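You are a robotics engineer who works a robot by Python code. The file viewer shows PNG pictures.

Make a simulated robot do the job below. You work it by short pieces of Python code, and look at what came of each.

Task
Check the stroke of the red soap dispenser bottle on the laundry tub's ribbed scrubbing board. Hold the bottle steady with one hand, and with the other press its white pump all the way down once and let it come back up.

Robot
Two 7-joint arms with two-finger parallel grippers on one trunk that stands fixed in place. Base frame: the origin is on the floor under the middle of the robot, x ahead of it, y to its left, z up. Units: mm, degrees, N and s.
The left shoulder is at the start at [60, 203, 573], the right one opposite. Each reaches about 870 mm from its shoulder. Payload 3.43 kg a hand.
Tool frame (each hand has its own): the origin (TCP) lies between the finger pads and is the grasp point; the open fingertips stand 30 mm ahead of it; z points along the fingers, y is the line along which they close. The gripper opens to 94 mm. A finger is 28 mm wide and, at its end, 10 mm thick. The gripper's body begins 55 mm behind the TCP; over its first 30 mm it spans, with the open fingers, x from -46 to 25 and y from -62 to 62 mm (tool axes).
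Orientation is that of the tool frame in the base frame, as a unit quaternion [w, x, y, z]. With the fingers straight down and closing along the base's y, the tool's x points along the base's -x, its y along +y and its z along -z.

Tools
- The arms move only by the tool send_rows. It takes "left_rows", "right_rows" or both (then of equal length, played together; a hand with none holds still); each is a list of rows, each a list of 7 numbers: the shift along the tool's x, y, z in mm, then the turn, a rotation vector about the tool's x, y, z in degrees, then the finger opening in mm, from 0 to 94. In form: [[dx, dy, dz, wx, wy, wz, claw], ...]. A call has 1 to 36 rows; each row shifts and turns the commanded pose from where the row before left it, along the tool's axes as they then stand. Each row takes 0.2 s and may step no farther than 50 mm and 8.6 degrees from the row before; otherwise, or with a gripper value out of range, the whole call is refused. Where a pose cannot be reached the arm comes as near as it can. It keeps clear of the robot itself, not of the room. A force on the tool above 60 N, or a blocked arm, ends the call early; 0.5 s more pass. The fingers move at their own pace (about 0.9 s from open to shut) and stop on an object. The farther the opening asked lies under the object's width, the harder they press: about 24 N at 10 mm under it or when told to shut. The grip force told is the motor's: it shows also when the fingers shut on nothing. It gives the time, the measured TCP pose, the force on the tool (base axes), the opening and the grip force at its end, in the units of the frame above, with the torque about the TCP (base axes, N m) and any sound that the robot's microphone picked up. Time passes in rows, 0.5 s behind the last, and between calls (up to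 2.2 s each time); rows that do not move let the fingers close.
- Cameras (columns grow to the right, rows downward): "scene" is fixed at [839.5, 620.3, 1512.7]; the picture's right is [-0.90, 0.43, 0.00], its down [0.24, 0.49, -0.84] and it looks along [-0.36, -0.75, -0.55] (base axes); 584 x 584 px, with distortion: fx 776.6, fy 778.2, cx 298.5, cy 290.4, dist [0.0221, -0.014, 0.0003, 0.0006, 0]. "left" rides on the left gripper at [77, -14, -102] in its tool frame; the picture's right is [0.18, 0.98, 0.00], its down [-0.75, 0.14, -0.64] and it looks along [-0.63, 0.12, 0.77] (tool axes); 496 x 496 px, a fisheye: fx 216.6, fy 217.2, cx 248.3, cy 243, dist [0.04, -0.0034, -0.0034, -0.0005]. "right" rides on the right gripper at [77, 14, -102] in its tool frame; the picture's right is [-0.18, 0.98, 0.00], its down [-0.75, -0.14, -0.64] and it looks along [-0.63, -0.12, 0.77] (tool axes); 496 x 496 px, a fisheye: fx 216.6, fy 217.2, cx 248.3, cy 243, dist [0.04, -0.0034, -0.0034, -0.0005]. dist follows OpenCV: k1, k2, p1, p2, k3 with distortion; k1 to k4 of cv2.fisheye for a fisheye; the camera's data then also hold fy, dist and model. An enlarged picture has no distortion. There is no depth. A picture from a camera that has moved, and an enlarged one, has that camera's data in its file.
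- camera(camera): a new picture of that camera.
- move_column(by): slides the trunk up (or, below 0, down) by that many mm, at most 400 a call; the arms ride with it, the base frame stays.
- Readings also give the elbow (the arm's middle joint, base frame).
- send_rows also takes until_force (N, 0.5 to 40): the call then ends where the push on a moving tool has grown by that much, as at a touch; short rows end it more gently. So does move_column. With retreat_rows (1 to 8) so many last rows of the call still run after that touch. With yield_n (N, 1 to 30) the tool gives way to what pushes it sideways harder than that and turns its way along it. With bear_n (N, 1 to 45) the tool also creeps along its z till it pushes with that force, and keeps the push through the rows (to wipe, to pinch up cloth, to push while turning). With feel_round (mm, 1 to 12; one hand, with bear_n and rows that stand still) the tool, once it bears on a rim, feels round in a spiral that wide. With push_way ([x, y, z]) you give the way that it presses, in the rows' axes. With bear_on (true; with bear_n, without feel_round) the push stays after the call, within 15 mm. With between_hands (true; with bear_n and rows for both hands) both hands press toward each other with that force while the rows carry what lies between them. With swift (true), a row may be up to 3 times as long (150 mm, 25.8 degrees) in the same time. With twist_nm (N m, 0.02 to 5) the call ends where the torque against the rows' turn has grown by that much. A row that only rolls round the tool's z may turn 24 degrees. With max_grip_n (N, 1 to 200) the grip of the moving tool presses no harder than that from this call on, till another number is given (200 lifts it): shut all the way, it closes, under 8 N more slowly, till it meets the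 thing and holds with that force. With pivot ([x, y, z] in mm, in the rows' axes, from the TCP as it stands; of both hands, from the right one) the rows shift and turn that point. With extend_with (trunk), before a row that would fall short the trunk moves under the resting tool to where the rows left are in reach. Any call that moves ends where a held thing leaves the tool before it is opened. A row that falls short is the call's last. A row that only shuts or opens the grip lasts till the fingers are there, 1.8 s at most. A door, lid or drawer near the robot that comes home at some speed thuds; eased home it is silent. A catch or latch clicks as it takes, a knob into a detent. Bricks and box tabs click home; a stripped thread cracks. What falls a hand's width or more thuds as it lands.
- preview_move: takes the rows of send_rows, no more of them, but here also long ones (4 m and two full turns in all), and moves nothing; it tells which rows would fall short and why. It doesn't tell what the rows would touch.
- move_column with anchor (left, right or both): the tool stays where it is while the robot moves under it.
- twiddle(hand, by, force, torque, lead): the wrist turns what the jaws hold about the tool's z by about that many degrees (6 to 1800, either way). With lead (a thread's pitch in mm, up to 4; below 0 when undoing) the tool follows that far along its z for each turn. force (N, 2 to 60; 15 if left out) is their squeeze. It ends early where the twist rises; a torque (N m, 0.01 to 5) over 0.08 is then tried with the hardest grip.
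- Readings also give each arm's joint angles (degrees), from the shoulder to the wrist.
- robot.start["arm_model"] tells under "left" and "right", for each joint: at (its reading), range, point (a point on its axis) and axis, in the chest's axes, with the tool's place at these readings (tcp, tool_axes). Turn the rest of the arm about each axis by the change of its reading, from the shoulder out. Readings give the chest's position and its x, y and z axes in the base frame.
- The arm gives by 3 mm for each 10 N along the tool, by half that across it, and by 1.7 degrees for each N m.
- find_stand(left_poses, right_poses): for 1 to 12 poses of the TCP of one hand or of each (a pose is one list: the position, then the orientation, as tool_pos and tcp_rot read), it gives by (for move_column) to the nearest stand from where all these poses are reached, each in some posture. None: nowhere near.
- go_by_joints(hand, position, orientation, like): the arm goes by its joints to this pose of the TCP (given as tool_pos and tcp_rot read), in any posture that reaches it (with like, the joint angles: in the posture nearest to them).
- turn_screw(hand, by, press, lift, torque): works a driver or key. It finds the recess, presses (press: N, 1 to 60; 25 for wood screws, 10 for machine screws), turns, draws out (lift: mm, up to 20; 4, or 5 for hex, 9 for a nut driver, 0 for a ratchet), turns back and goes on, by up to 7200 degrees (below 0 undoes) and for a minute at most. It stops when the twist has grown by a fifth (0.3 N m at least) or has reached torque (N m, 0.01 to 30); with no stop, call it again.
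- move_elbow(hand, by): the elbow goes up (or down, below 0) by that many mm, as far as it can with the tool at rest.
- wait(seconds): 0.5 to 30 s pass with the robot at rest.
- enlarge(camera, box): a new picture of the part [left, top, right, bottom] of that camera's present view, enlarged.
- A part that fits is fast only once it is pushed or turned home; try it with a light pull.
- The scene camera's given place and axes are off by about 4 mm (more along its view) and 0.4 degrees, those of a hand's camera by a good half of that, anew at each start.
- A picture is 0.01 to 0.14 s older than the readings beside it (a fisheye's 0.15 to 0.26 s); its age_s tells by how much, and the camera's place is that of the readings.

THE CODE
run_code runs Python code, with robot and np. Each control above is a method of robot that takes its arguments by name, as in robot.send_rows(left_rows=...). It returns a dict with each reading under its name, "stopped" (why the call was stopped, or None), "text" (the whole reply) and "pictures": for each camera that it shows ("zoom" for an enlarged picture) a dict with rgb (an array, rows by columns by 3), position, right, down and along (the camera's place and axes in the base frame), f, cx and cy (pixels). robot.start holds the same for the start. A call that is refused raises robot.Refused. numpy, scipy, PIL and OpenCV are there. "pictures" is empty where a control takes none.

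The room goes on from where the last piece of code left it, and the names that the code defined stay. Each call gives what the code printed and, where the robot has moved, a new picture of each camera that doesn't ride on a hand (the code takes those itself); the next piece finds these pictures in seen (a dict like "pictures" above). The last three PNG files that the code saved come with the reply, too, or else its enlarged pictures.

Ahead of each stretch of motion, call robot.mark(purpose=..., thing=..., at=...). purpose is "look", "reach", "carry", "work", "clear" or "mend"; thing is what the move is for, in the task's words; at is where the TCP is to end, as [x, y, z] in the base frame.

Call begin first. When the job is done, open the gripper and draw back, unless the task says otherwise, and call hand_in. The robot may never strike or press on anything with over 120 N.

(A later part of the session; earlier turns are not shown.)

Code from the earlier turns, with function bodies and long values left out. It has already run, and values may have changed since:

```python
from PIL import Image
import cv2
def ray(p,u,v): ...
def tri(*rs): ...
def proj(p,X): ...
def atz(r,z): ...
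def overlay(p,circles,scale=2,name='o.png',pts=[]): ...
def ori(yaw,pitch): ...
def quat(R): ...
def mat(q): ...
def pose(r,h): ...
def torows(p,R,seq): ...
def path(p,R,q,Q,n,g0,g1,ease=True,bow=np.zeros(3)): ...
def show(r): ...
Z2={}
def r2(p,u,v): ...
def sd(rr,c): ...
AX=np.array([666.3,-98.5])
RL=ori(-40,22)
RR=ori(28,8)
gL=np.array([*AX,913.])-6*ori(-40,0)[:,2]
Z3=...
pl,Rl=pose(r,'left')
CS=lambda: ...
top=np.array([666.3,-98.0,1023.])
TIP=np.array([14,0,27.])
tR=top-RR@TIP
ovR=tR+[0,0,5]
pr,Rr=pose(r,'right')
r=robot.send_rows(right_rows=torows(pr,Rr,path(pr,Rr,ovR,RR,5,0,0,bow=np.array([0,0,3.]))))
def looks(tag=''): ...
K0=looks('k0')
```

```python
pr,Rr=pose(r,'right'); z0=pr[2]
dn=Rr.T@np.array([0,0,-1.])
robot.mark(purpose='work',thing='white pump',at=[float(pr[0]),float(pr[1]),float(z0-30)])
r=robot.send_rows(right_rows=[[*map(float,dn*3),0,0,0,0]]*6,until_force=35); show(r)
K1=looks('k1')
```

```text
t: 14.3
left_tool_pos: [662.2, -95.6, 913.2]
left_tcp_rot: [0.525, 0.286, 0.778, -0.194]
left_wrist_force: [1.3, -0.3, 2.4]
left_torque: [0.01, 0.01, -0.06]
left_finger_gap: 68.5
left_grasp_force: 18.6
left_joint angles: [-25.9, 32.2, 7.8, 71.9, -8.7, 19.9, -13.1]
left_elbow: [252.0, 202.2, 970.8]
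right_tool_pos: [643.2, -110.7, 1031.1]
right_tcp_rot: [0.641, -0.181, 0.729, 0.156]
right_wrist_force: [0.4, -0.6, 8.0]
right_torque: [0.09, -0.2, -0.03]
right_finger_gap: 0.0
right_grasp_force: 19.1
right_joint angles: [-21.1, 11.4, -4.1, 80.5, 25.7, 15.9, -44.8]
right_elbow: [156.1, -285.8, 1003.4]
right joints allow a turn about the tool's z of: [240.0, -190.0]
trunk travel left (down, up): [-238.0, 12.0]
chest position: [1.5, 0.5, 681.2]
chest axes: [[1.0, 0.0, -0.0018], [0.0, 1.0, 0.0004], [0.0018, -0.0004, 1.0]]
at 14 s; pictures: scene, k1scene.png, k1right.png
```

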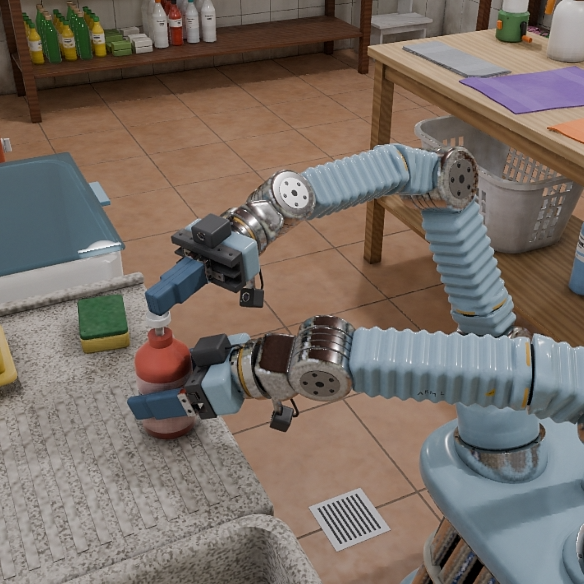

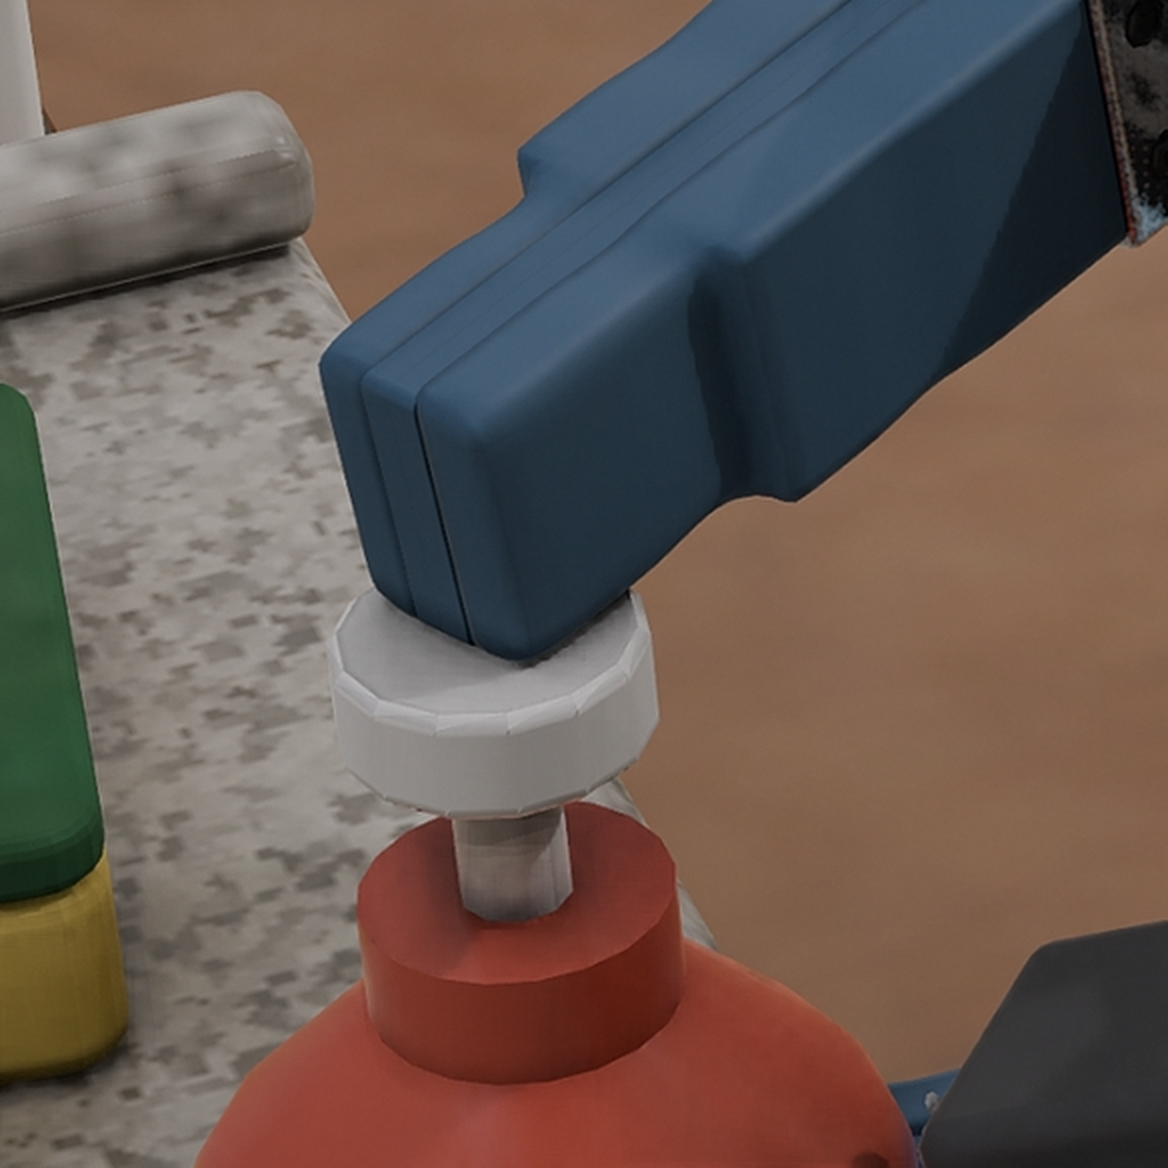

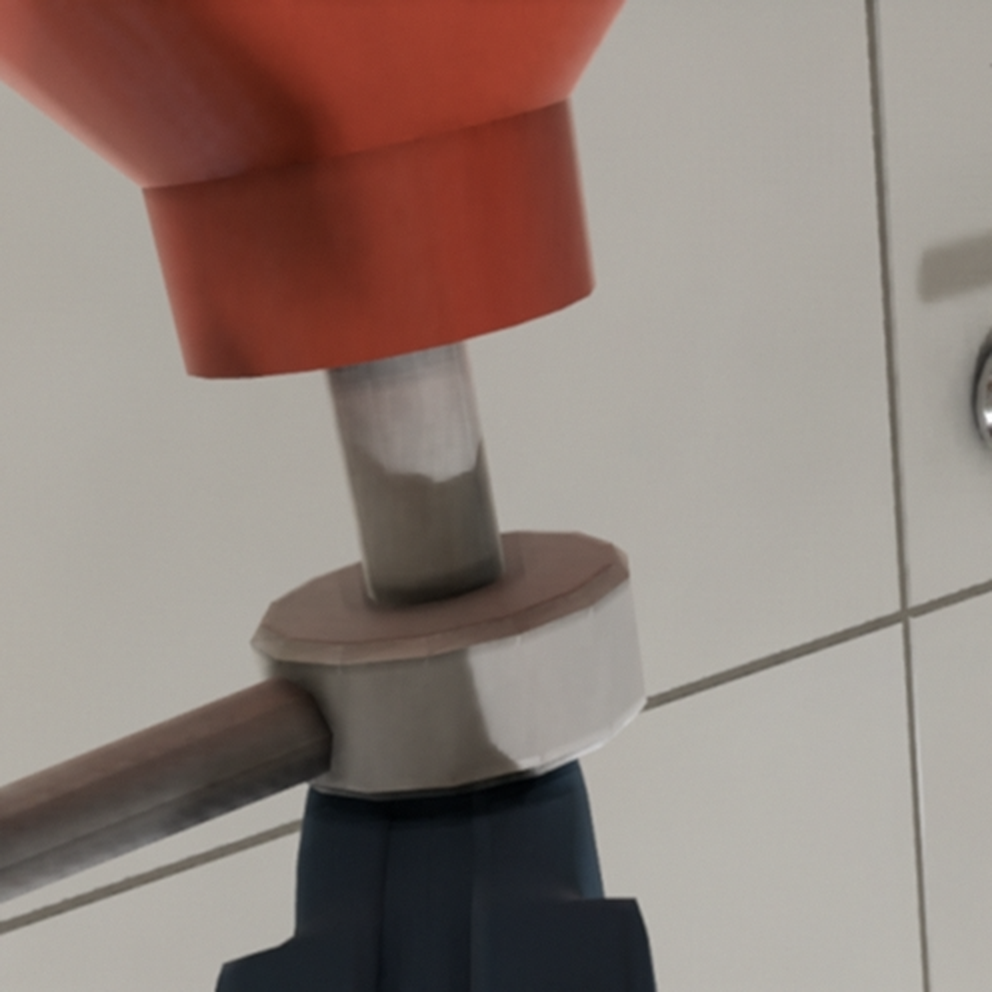

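```python
r=robot.send_rows(right_rows=[[*map(float,dn*1.5),0,0,0,0]]*16,until_force=18); show(r)
K2=looks('k2')
```

```text
t: 17.0
left_tool_pos: [662.2, -95.7, 913.2]
left_tcp_rot: [0.525, 0.286, 0.778, -0.194]
left_wrist_force: [-2.7, 1.4, 3.4]
left_torque: [-0.01, -0.03, 0.01]
left_finger_gap: 68.5
left_grasp_force: 17.7
left_joint angles: [-25.8, 32.3, 7.8, 71.8, -8.7, 20.0, -13.1]
left_elbow: [252.0, 202.2, 970.8]
right_tool_pos: [642.8, -110.0, 1029.8]
right_tcp_rot: [0.656, -0.178, 0.716, 0.159]
right_wrist_force: [0.5, -0.1, 8.3]
right_torque: [0.11, -0.21, 0.01]
right_finger_gap: 0.0
right_grasp_force: 19.4
right_joint angles: [-16.3, 10.7, 1.4, 83.0, 31.8, 12.2, -51.8]
right_elbow: [154.3, -288.1, 1003.0]
right joints allow a turn about the tool's z of: [250.0, -200.0]
trunk travel left (down, up): [-237.0, 13.0]
chest position: [1.2, 0.6, 680.9]
chest axes: [[1.0, 0.0001, -0.0015], [-0.0001, 1.0, 0.0003], [0.0015, -0.0003, 1.0]]
stopped in row 11 (right hand): the force on the tool changed by as much as was asked; the commanded pose now lies on the row's line, as far along as the tool got
at 17 s; pictures: scene, k2scene.png, k2right.png
```

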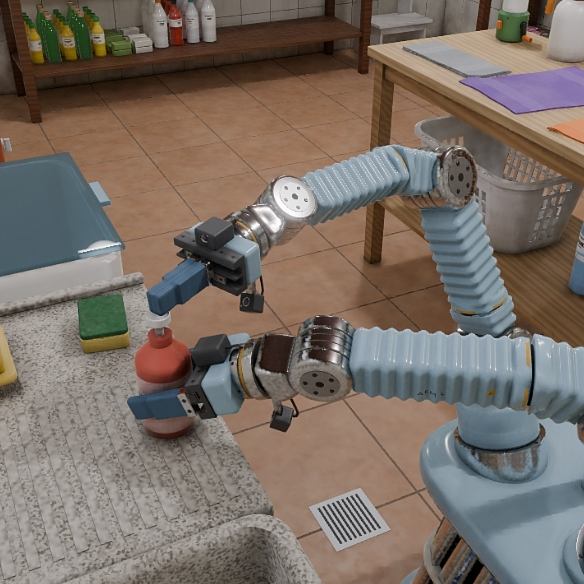

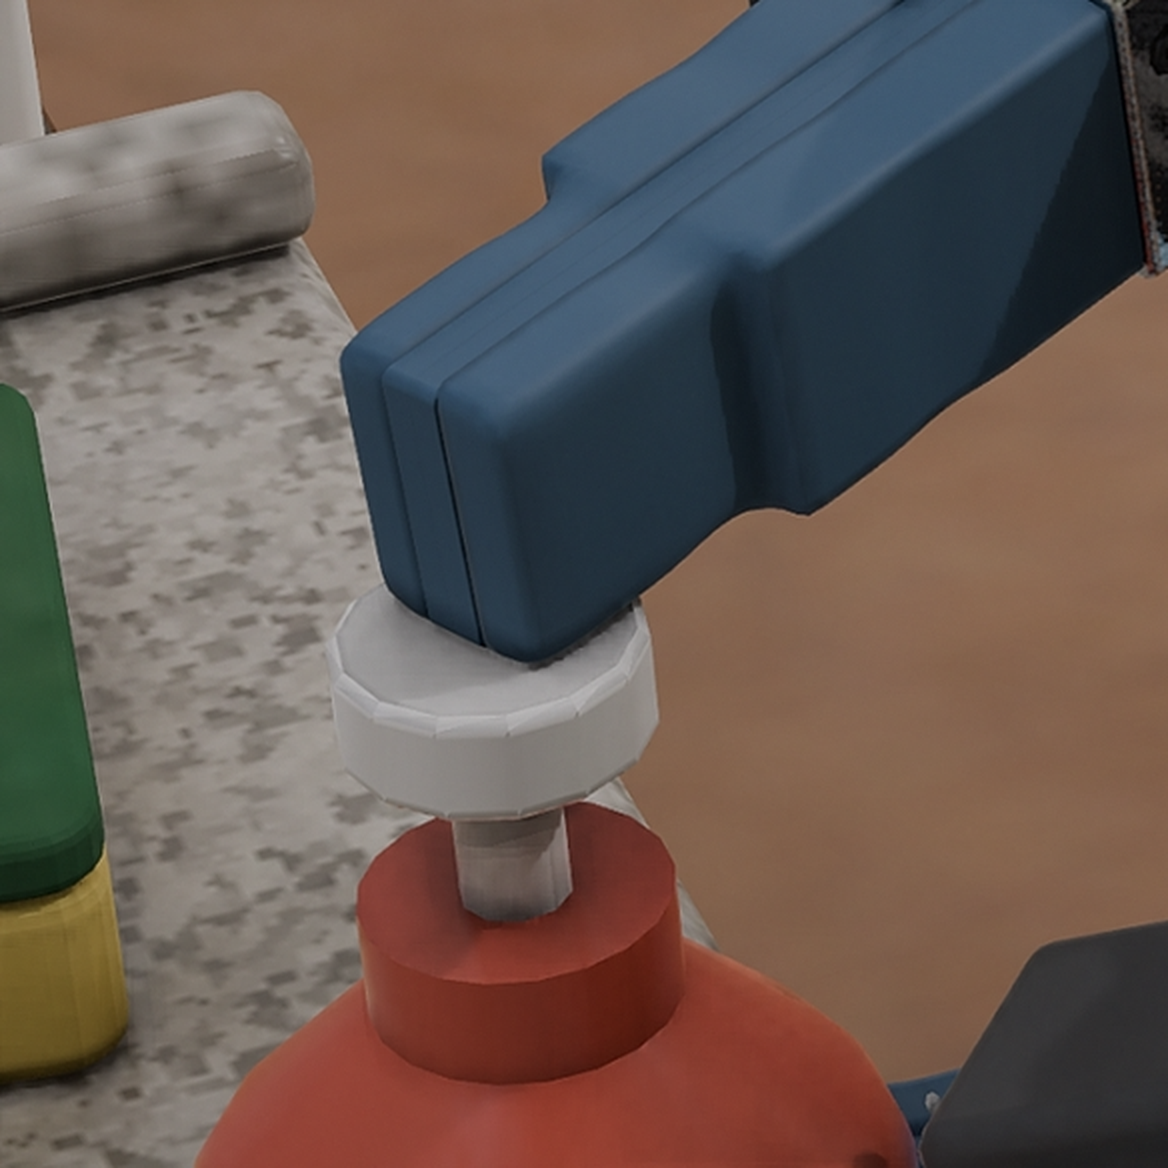

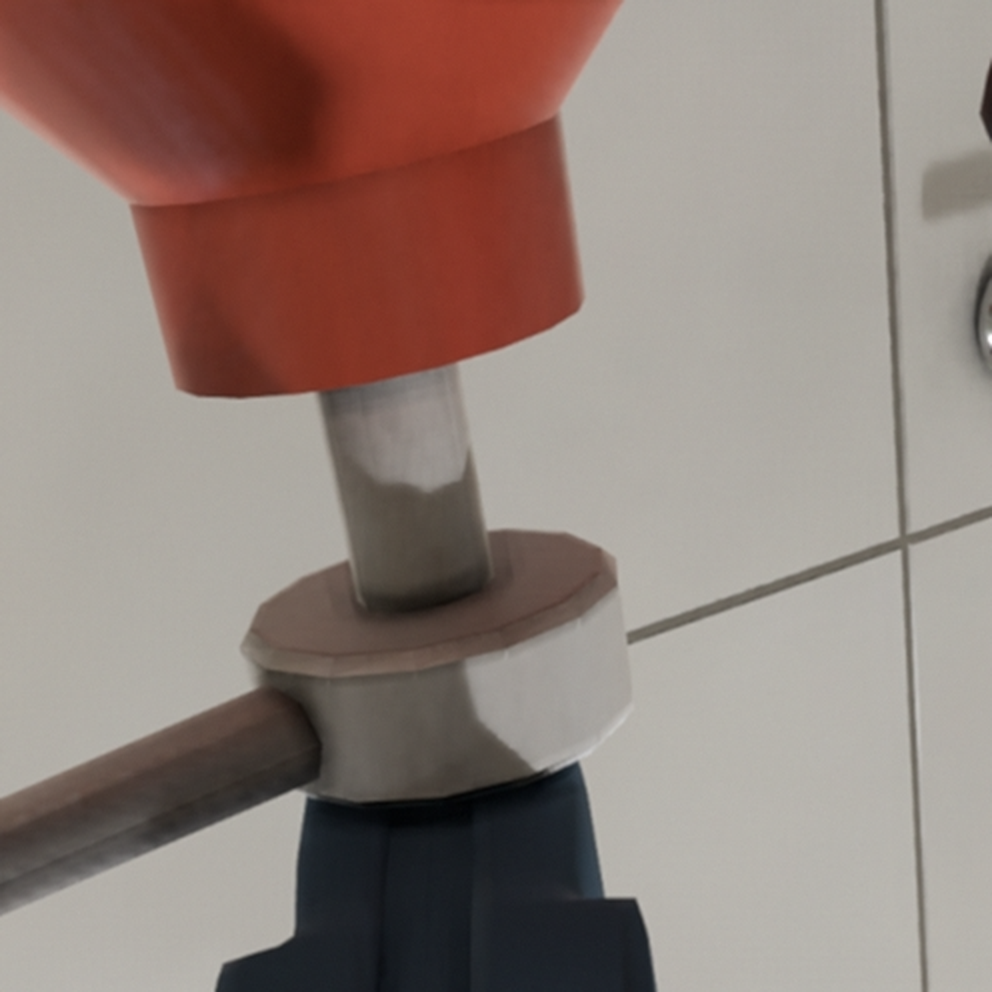

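```python
pr,Rr=pose(r,'right')
dn=Rr.T@np.array([0,0,-1.])
robot.mark(purpose='work',thing='white pump',at=[float(pr[0]),float(pr[1]),float(pr[2]-6)])
r=robot.send_rows(right_rows=[[*map(float,dn*2),0,0,0,0]]*5+[[0,0,0,0,0,0,0]]*2,until_force=32); show(r)
K3=looks('k3')
```

```text
t: 18.6
left_tool_pos: [662.2, -95.7, 913.2]
left_tcp_rot: [0.525, 0.286, 0.778, -0.194]
left_wrist_force: [-0.3, 0.6, 0.7]
left_mean force: [-1.95, 0.27, 1.34]
left_torque: [-0.01, -0.02, -0.01]
left_finger_gap: 68.5
left_grasp_force: 18.6
left_joint angles: [-25.7, 32.4, 7.9, 71.7, -8.6, 20.0, -13.2]
left_elbow: [251.6, 202.2, 970.8]
right_tool_pos: [638.9, -110.7, 1025.5]
right_tcp_rot: [0.661, -0.176, 0.713, 0.157]
right_wrist_force: [-0.8, -1.1, 17.5]
right_mean force: [0.65, -0.35, 17.0]
right_torque: [0.24, -0.43, 0.01]
right_finger_gap: 0.0
right_grasp_force: 19.0
right_joint angles: [-12.9, 10.3, 5.2, 84.8, 35.8, 10.5, -56.6]
right_elbow: [153.3, -295.6, 999.1]
right joints allow a turn about the tool's z of: [250.0, -200.0]
trunk travel left (down, up): [-237.0, 13.0]
chest position: [2.3, -0.4, 680.2]
chest axes: [[1.0, 0.0, -0.0008], [0.0, 1.0, 0.0003], [0.0008, -0.0003, 1.0]]
at 19 s; pictures: scene, k3scene.png, k3right.png
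```

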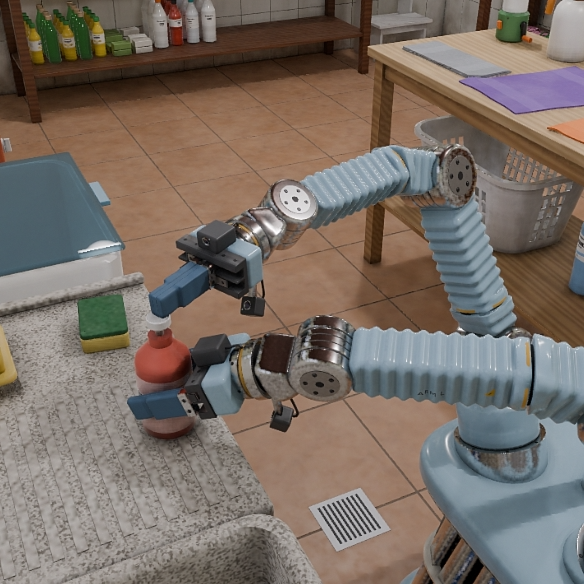

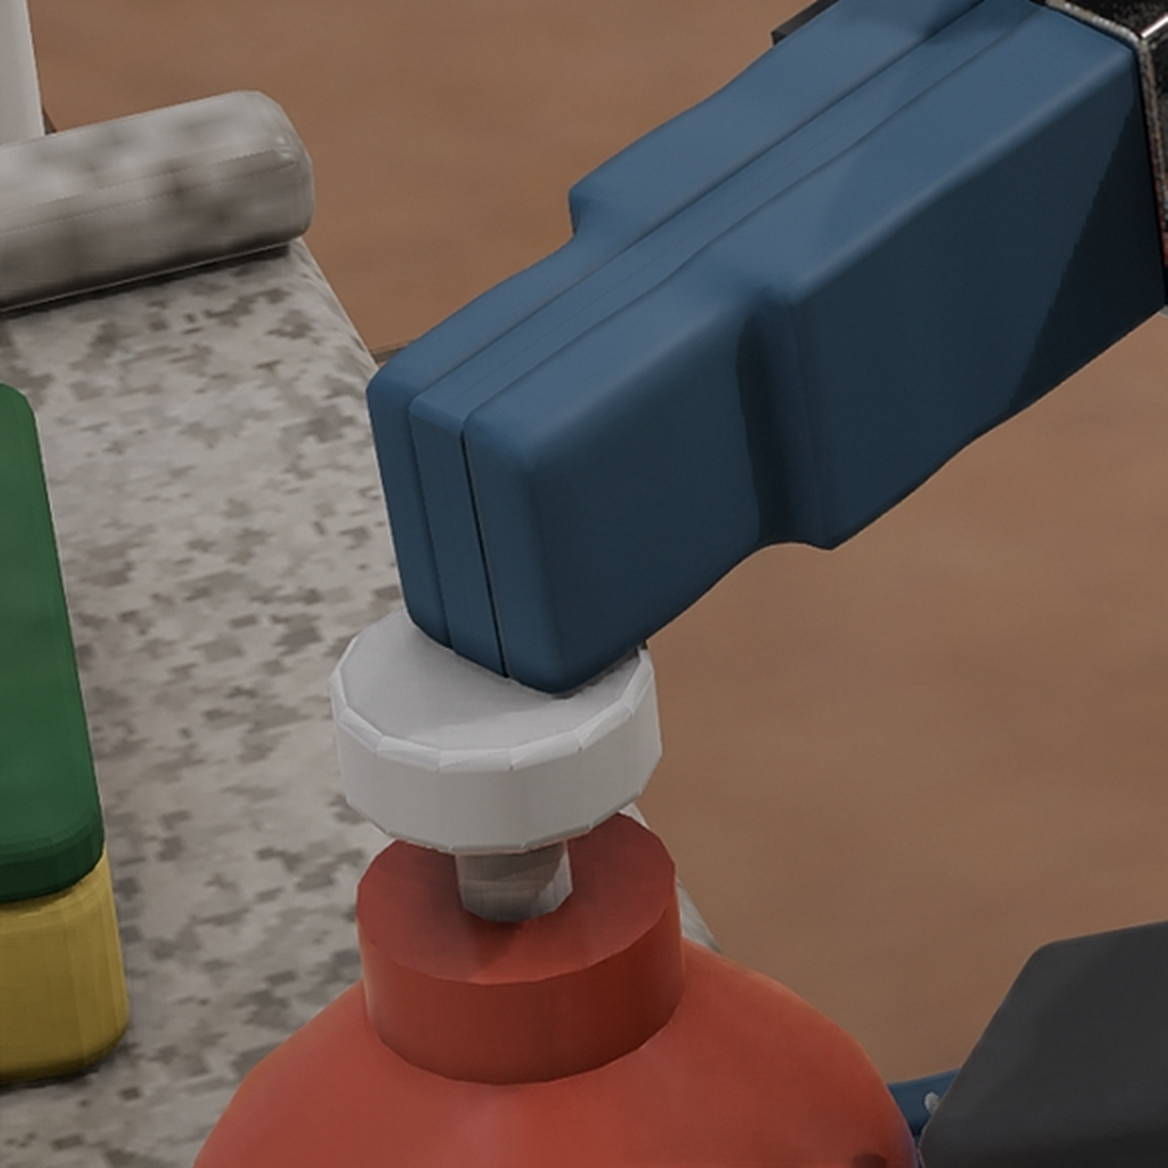

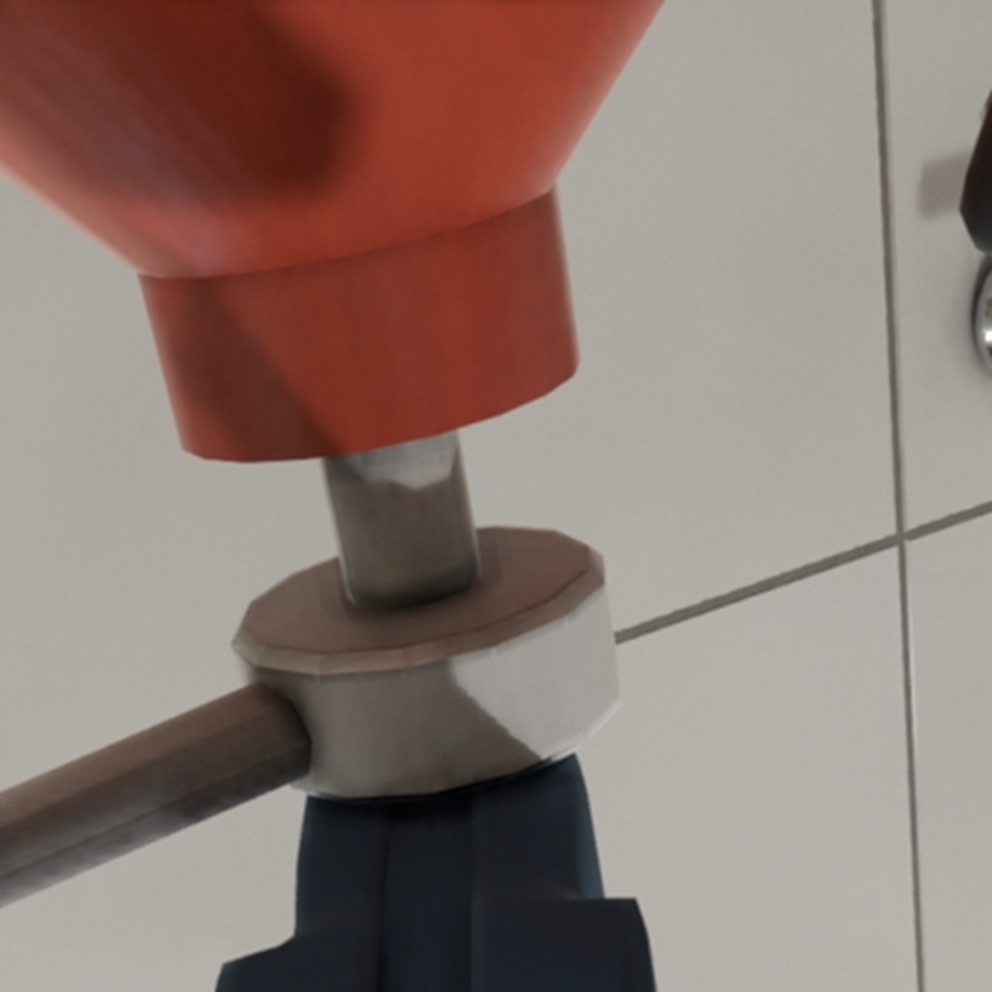

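```python
pr,Rr=pose(r,'right')
st=Rr.T@(np.array([0,0,-2.])+0.6*ori(28,0)[:,2])
robot.mark(purpose='work',thing='white pump',at=[float(v) for v in pr])
r=robot.send_rows(right_rows=[[*map(float,st),0,0,0,0]]*3+[[0,0,0,0,0,0,0]]*2,until_force=25); show(r)
K4=looks('k4')
def headedge(K):
    g=K['scene']['rgb'].astype(float).mean(2)
    return g
t=cv2.cvtColor(K3['scene']['rgb'],cv2.COLOR_RGB2GRAY)[360:412,160:240]
for nme,K in [('0',K0),('1',K1),('2',K2),('3',K3),('4',K4)]:
    m=cv2.matchTemplate(cv2.cvtColor(K['scene']['rgb'],cv2.COLOR_RGB2GRAY)[250:480,140:260],t,cv2.TM_CCOEFF_NORMED)
    print(nme,cv2.minMaxLoc(m)[1:4:2])
print('px/mm',proj(K4['scene'],[670,-92,1010])-proj(K4['scene'],[670,-92,1011]))
```

```text
t: 19.8
left_tool_pos: [662.2, -95.7, 913.2]
left_tcp_rot: [0.525, 0.287, 0.777, -0.195]
left_wrist_force: [1.0, 0.7, 2.1]
left_mean force: [0.05, 0.62, 1.54]
left_torque: [0.03, -0.01, -0.38]
left_finger_gap: 68.5
left_grasp_force: 18.2
left_joint angles: [-25.7, 32.5, 7.9, 71.6, -8.6, 20.0, -13.3]
left_elbow: [250.5, 201.0, 968.7]
right_tool_pos: [640.1, -110.0, 1025.0]
right_tcp_rot: [0.665, -0.175, 0.709, 0.157]
right_wrist_force: [0.5, -0.5, 27.8]
right_mean force: [0.34, -0.87, 28.22]
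right_torque: [0.35, -0.7, -0.07]
right_finger_gap: 0.0
right_grasp_force: 19.0
right_joint angles: [-10.2, 10.5, 8.3, 85.3, 38.8, 9.1, -60.0]
right_elbow: [153.7, -293.1, 997.1]
right joints allow a turn about the tool's z of: [250.0, -200.0]
trunk travel left (down, up): [-237.0, 13.0]
chest position: [1.8, -0.3, 680.3]
chest axes: [[1.0, 0.0, -0.0001], [0.0, 1.0, 0.0002], [0.0001, -0.0002, 1.0]]
0 (0.7886536121368408, (20, 50))
1 (0.8445345759391785, (18, 92))
2 (0.8543621301651001, (18, 93))
3 (0.9999803304672241, (20, 110))
4 (0.9743511080741882, (20, 110))
px/mm [0.57031056 4.73359013]
at 20 s; pictures: scene, k4scene.png, k4right.png
```

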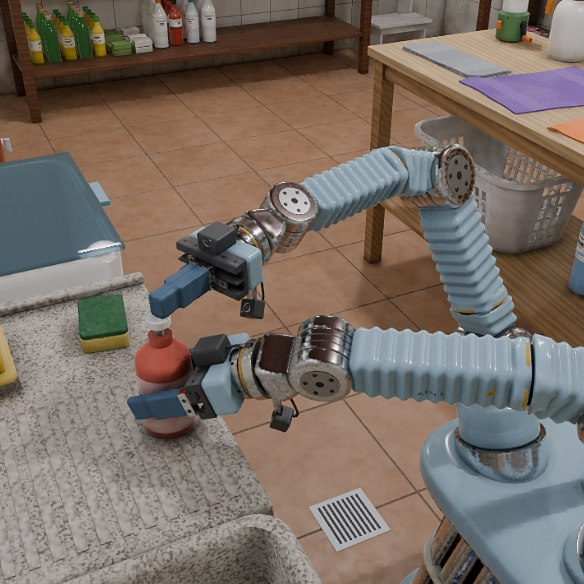

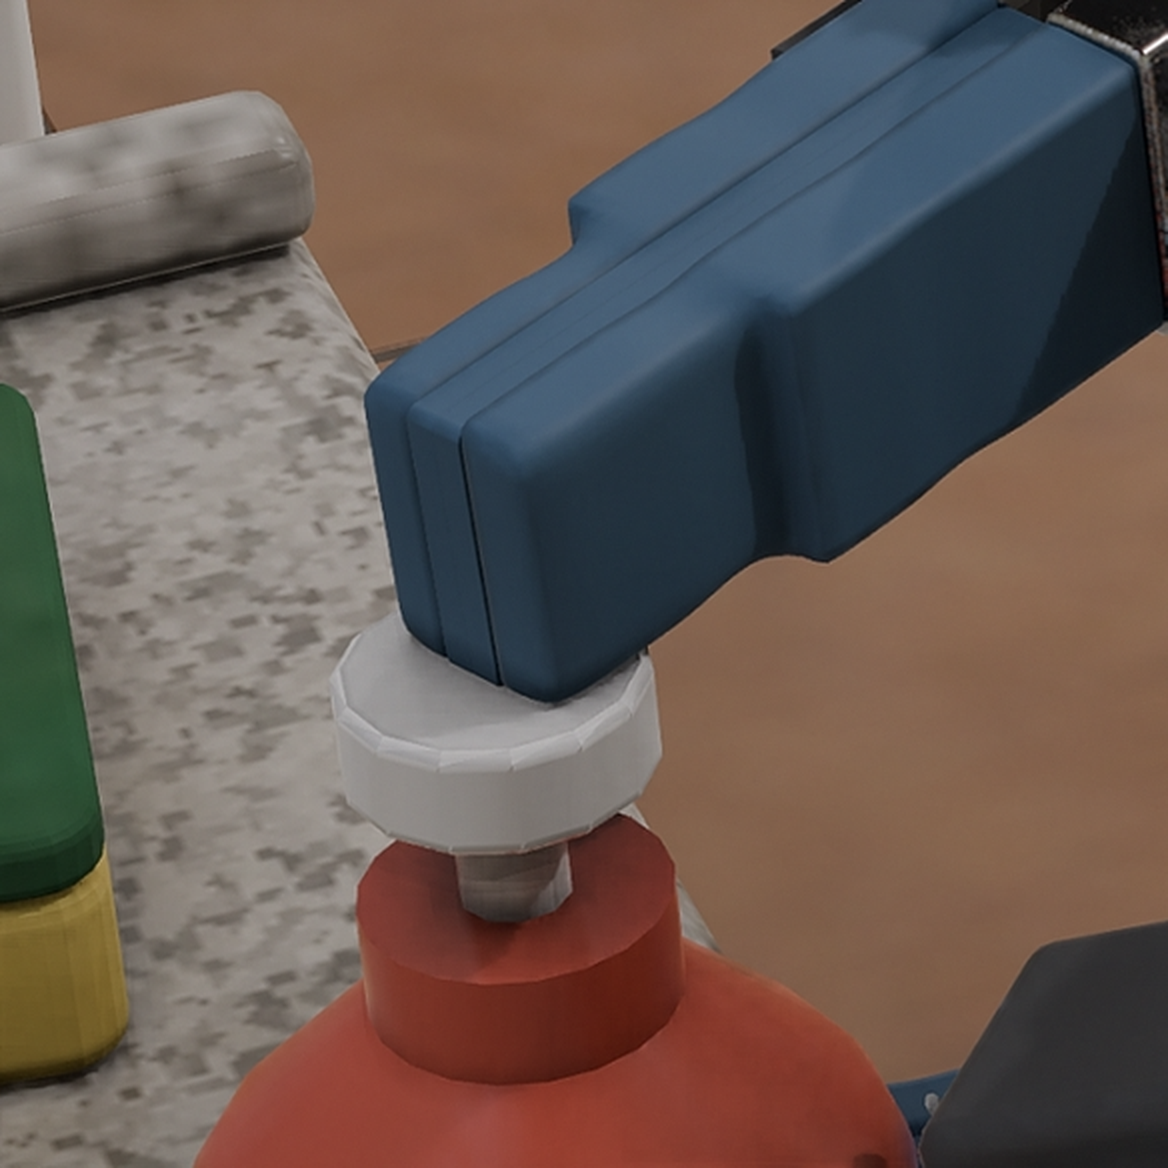

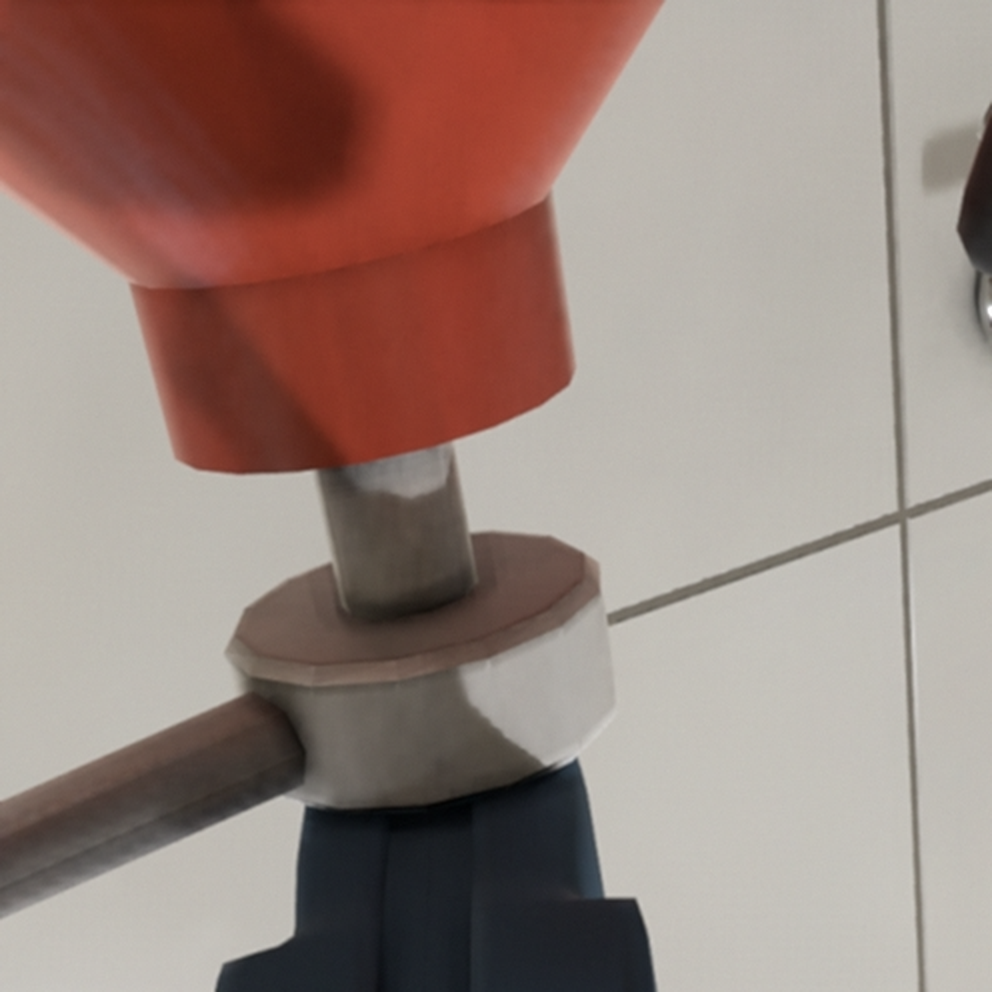

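```python
pr,Rr=pose(r,'right')
up=Rr.T@np.array([0,0,1.])
robot.mark(purpose='work',thing='white pump',at=[float(pr[0]),float(pr[1]),1056.])
r=robot.send_rows(right_rows=[[*map(float,up*d),0,0,0,0] for d in [4,6,6,6,6,6,6,5]]); show(r)
K5=looks('k5')
m=cv2.matchTemplate(cv2.cvtColor(K5['scene']['rgb'],cv2.COLOR_RGB2GRAY)[250:480,140:260],t,cv2.TM_CCOEFF_NORMED);print(cv2.minMaxLoc(m)[1:4:2])
```

```text
t: 21.8
left_tool_pos: [662.7, -95.8, 913.2]
left_tcp_rot: [0.525, 0.286, 0.778, -0.194]
left_wrist_force: [0.8, 0.1, 2.0]
left_torque: [-0.03, 0.0, 0.0]
left_finger_gap: 68.5
left_grasp_force: 18.2
left_joint angles: [-25.9, 32.2, 7.8, 71.9, -8.7, 19.9, -13.1]
left_elbow: [250.7, 206.9, 965.8]
right_tool_pos: [646.7, -110.1, 1054.3]
right_tcp_rot: [0.65, -0.179, 0.722, 0.157]
right_wrist_force: [-0.2, 0.3, -0.8]
right_torque: [-0.03, -0.01, 0.0]
right_finger_gap: 0.0
right_grasp_force: 18.7
right_joint angles: [-23.2, 12.5, -5.8, 75.9, 22.7, 17.7, -41.0]
right_elbow: [162.9, -277.6, 1001.7]
right joints allow a turn about the tool's z of: [240.0, -190.0]
trunk travel left (down, up): [-237.0, 13.0]
chest position: [1.6, -0.6, 681.0]
chest axes: [[1.0, 0.0, -0.0024], [0.0, 1.0, 0.0005], [0.0024, -0.0005, 1.0]]
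(0.8068357110023499, (18, 48))
at 22 s; pictures: scene, k5scene.png, k5right.png
```

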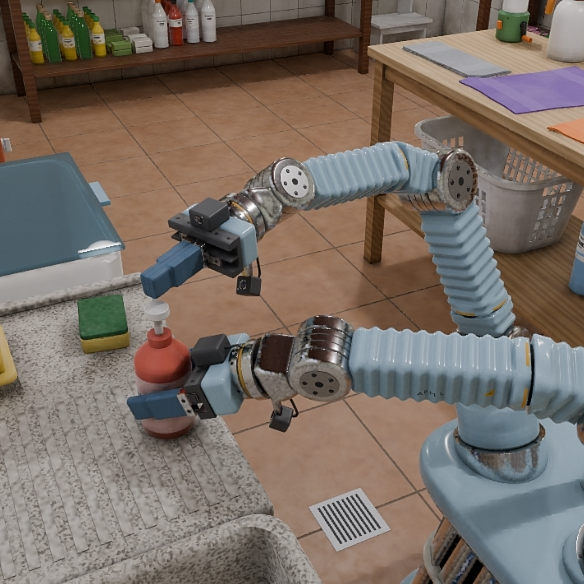

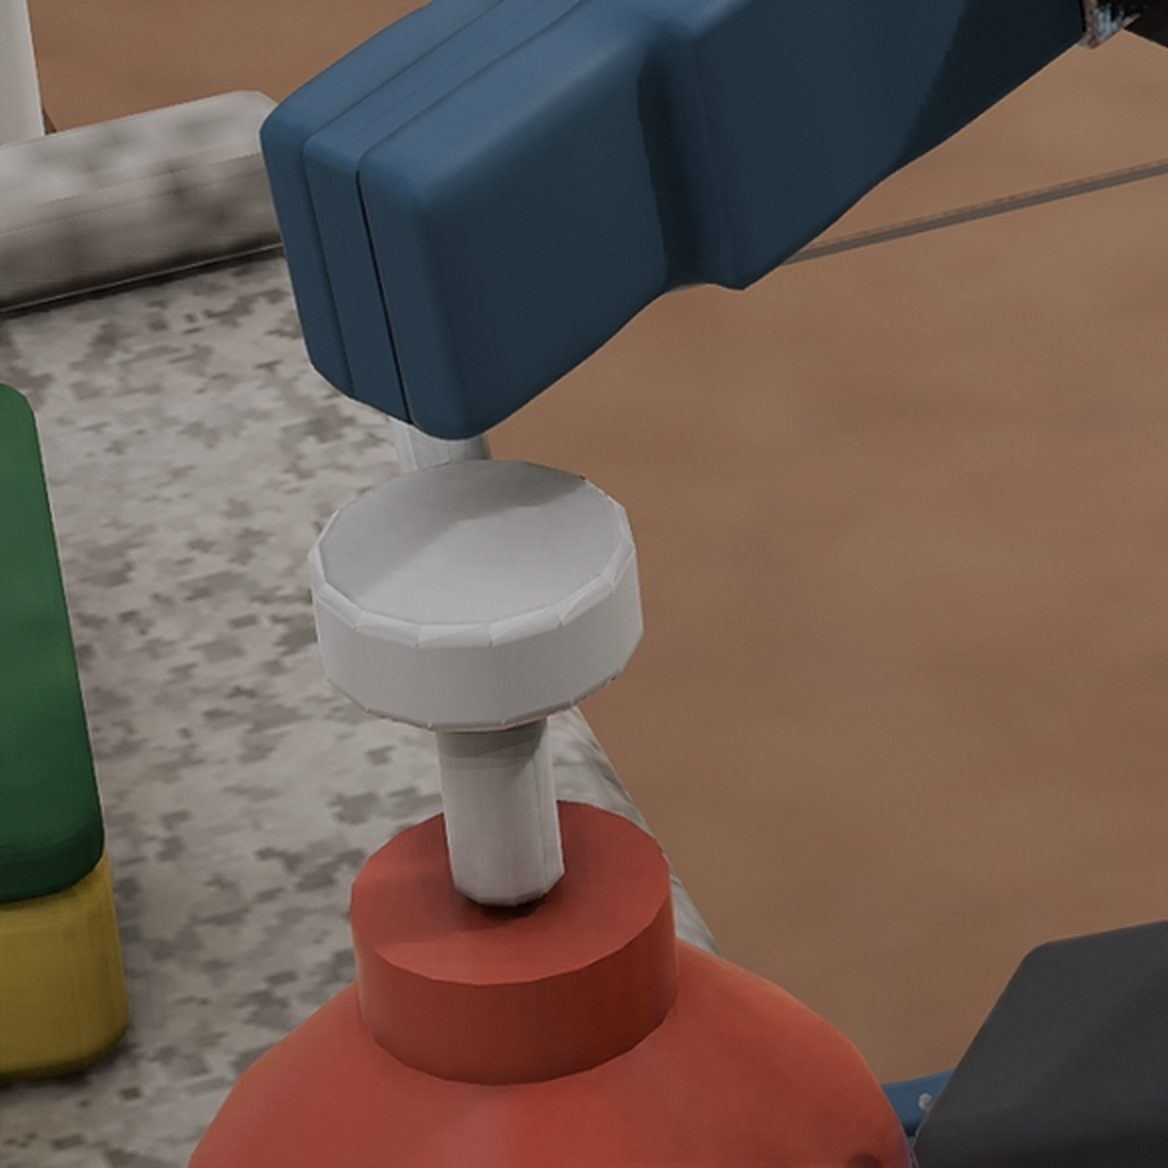

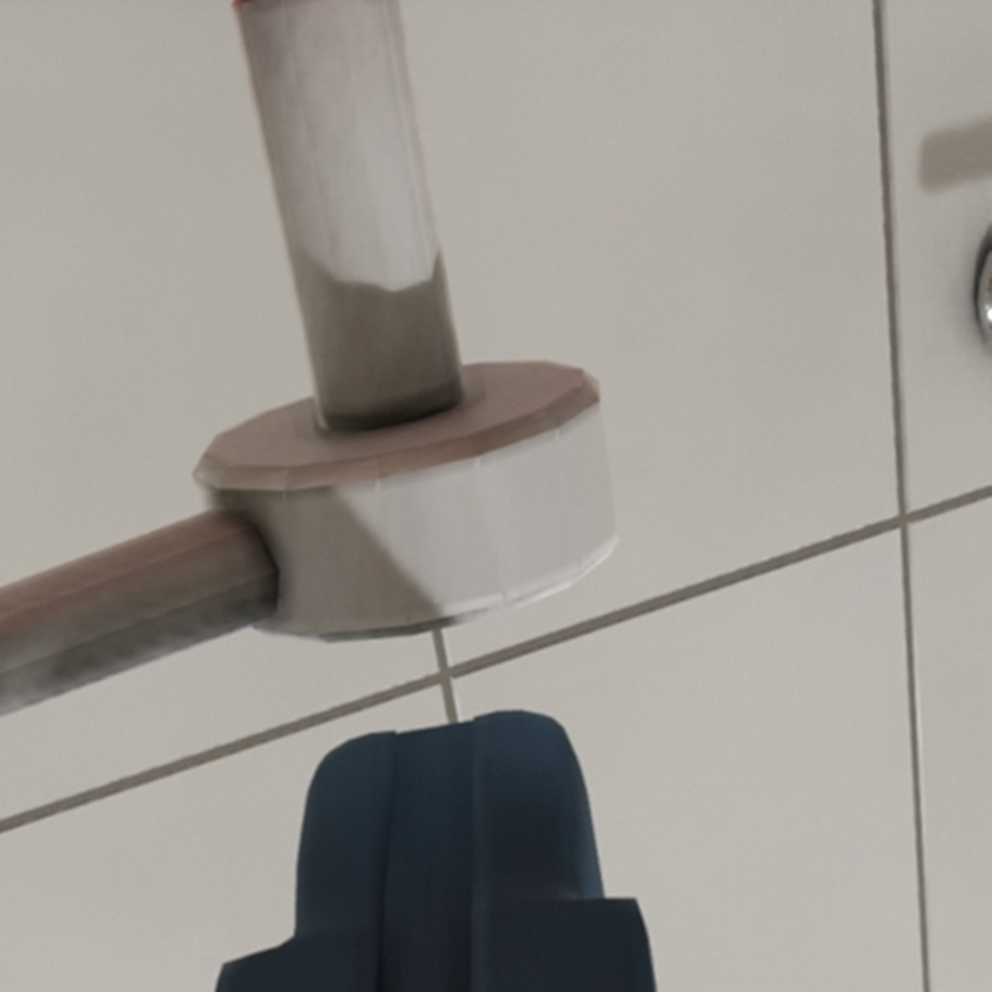

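```python
pl,Rl=pose(r,'left');pr,Rr=pose(r,'right')
eL=pl-150*Rl[:,2]; eR=pr-135*ori(28,0)[:,2]+[0,0,8]
rowsL=[[0,0,0,0,0,0,94]]+torows(pl,Rl,path(pl,Rl,eL,Rl,8,94,94))
rowsR=[[0,0,0,0,0,0,0]]+torows(pr,Rr,path(pr,Rr,eR,Rr,8,0,94))
pv=robot.preview_move(left_rows=rowsL,right_rows=rowsR);show(pv)
if 'every row is in reach' in pv['text']:
    robot.mark(purpose='clear',thing='red soap dispenser bottle',at=[float(v) for v in eL])
    r=robot.send_rows(left_rows=rowsL,right_rows=rowsR); show(r)
    F=robot.enlarge(camera='scene',box=[90,270,270,450])['pictures']['zoom']
    Image.fromarray(np.hstack([Z2['scene']['rgb'],F['rgb']])).save('final.png')
```

```text
every row is in reach
t: 24.3
left_tool_pos: [558.4, -5.7, 967.3]
left_tcp_rot: [0.525, 0.285, 0.778, -0.194]
left_wrist_force: [0.7, -0.1, 0.1]
left_torque: [0.01, 0.01, 0.03]
left_finger_gap: 94.0
left_grasp_force: 0.0
left_joint angles: [-19.1, 8.8, 12.7, 91.7, -2.4, 23.4, -17.7]
left_elbow: [142.0, 283.0, 1007.5]
right_tool_pos: [528.6, -172.4, 1064.5]
right_tcp_rot: [0.65, -0.178, 0.722, 0.156]
right_wrist_force: [-0.1, 0.9, -0.6]
right_torque: [0.0, 0.02, -0.04]
right_finger_gap: 94.1
right_grasp_force: 0.1
right_joint angles: [-21.4, -9.1, -4.8, 95.3, 20.8, 19.9, -41.0]
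right_elbow: [47.6, -331.8, 997.9]
left joints allow a turn about the tool's z of: [200.0, -240.0]
right joints allow a turn about the tool's z of: [240.0, -200.0]
trunk travel left (down, up): [-237.0, 13.0]
chest position: [1.1, -0.6, 681.0]
chest axes: [[1.0, 0.0, -0.0018], [0.0, 1.0, 0.0004], [0.0018, -0.0004, 1.0]]
at 24 s; pictures: scene, final.png
```

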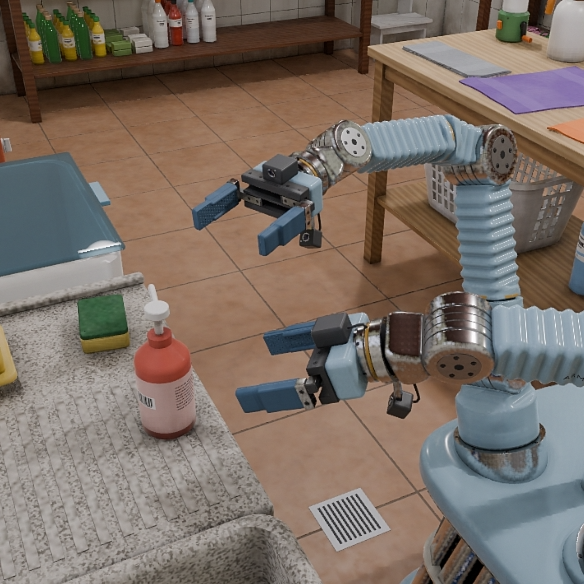

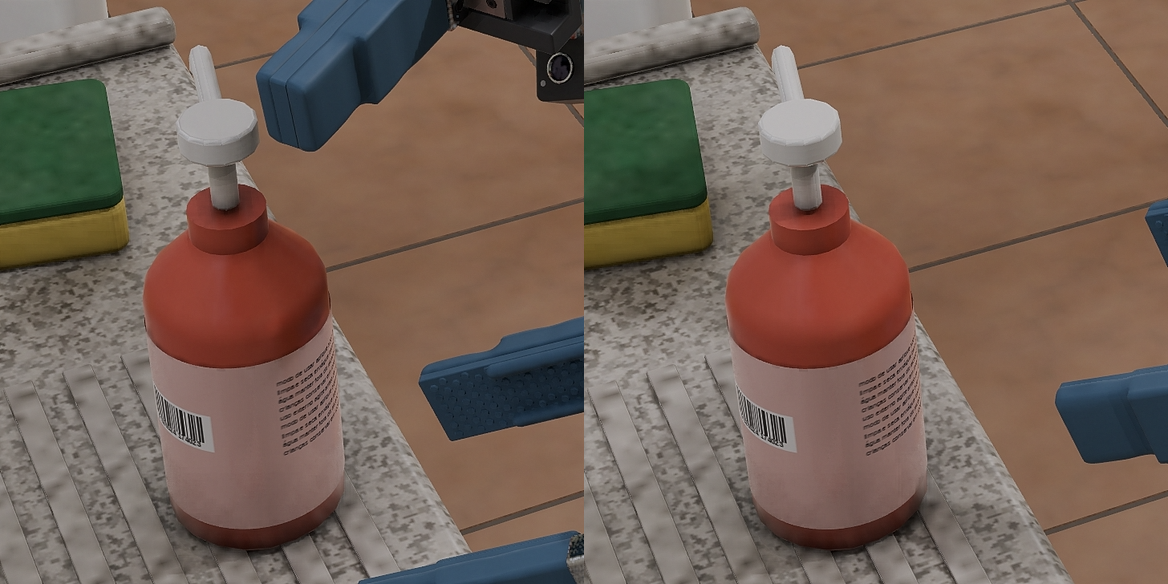

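Request:
hand_in()

```text
Handed in.
```

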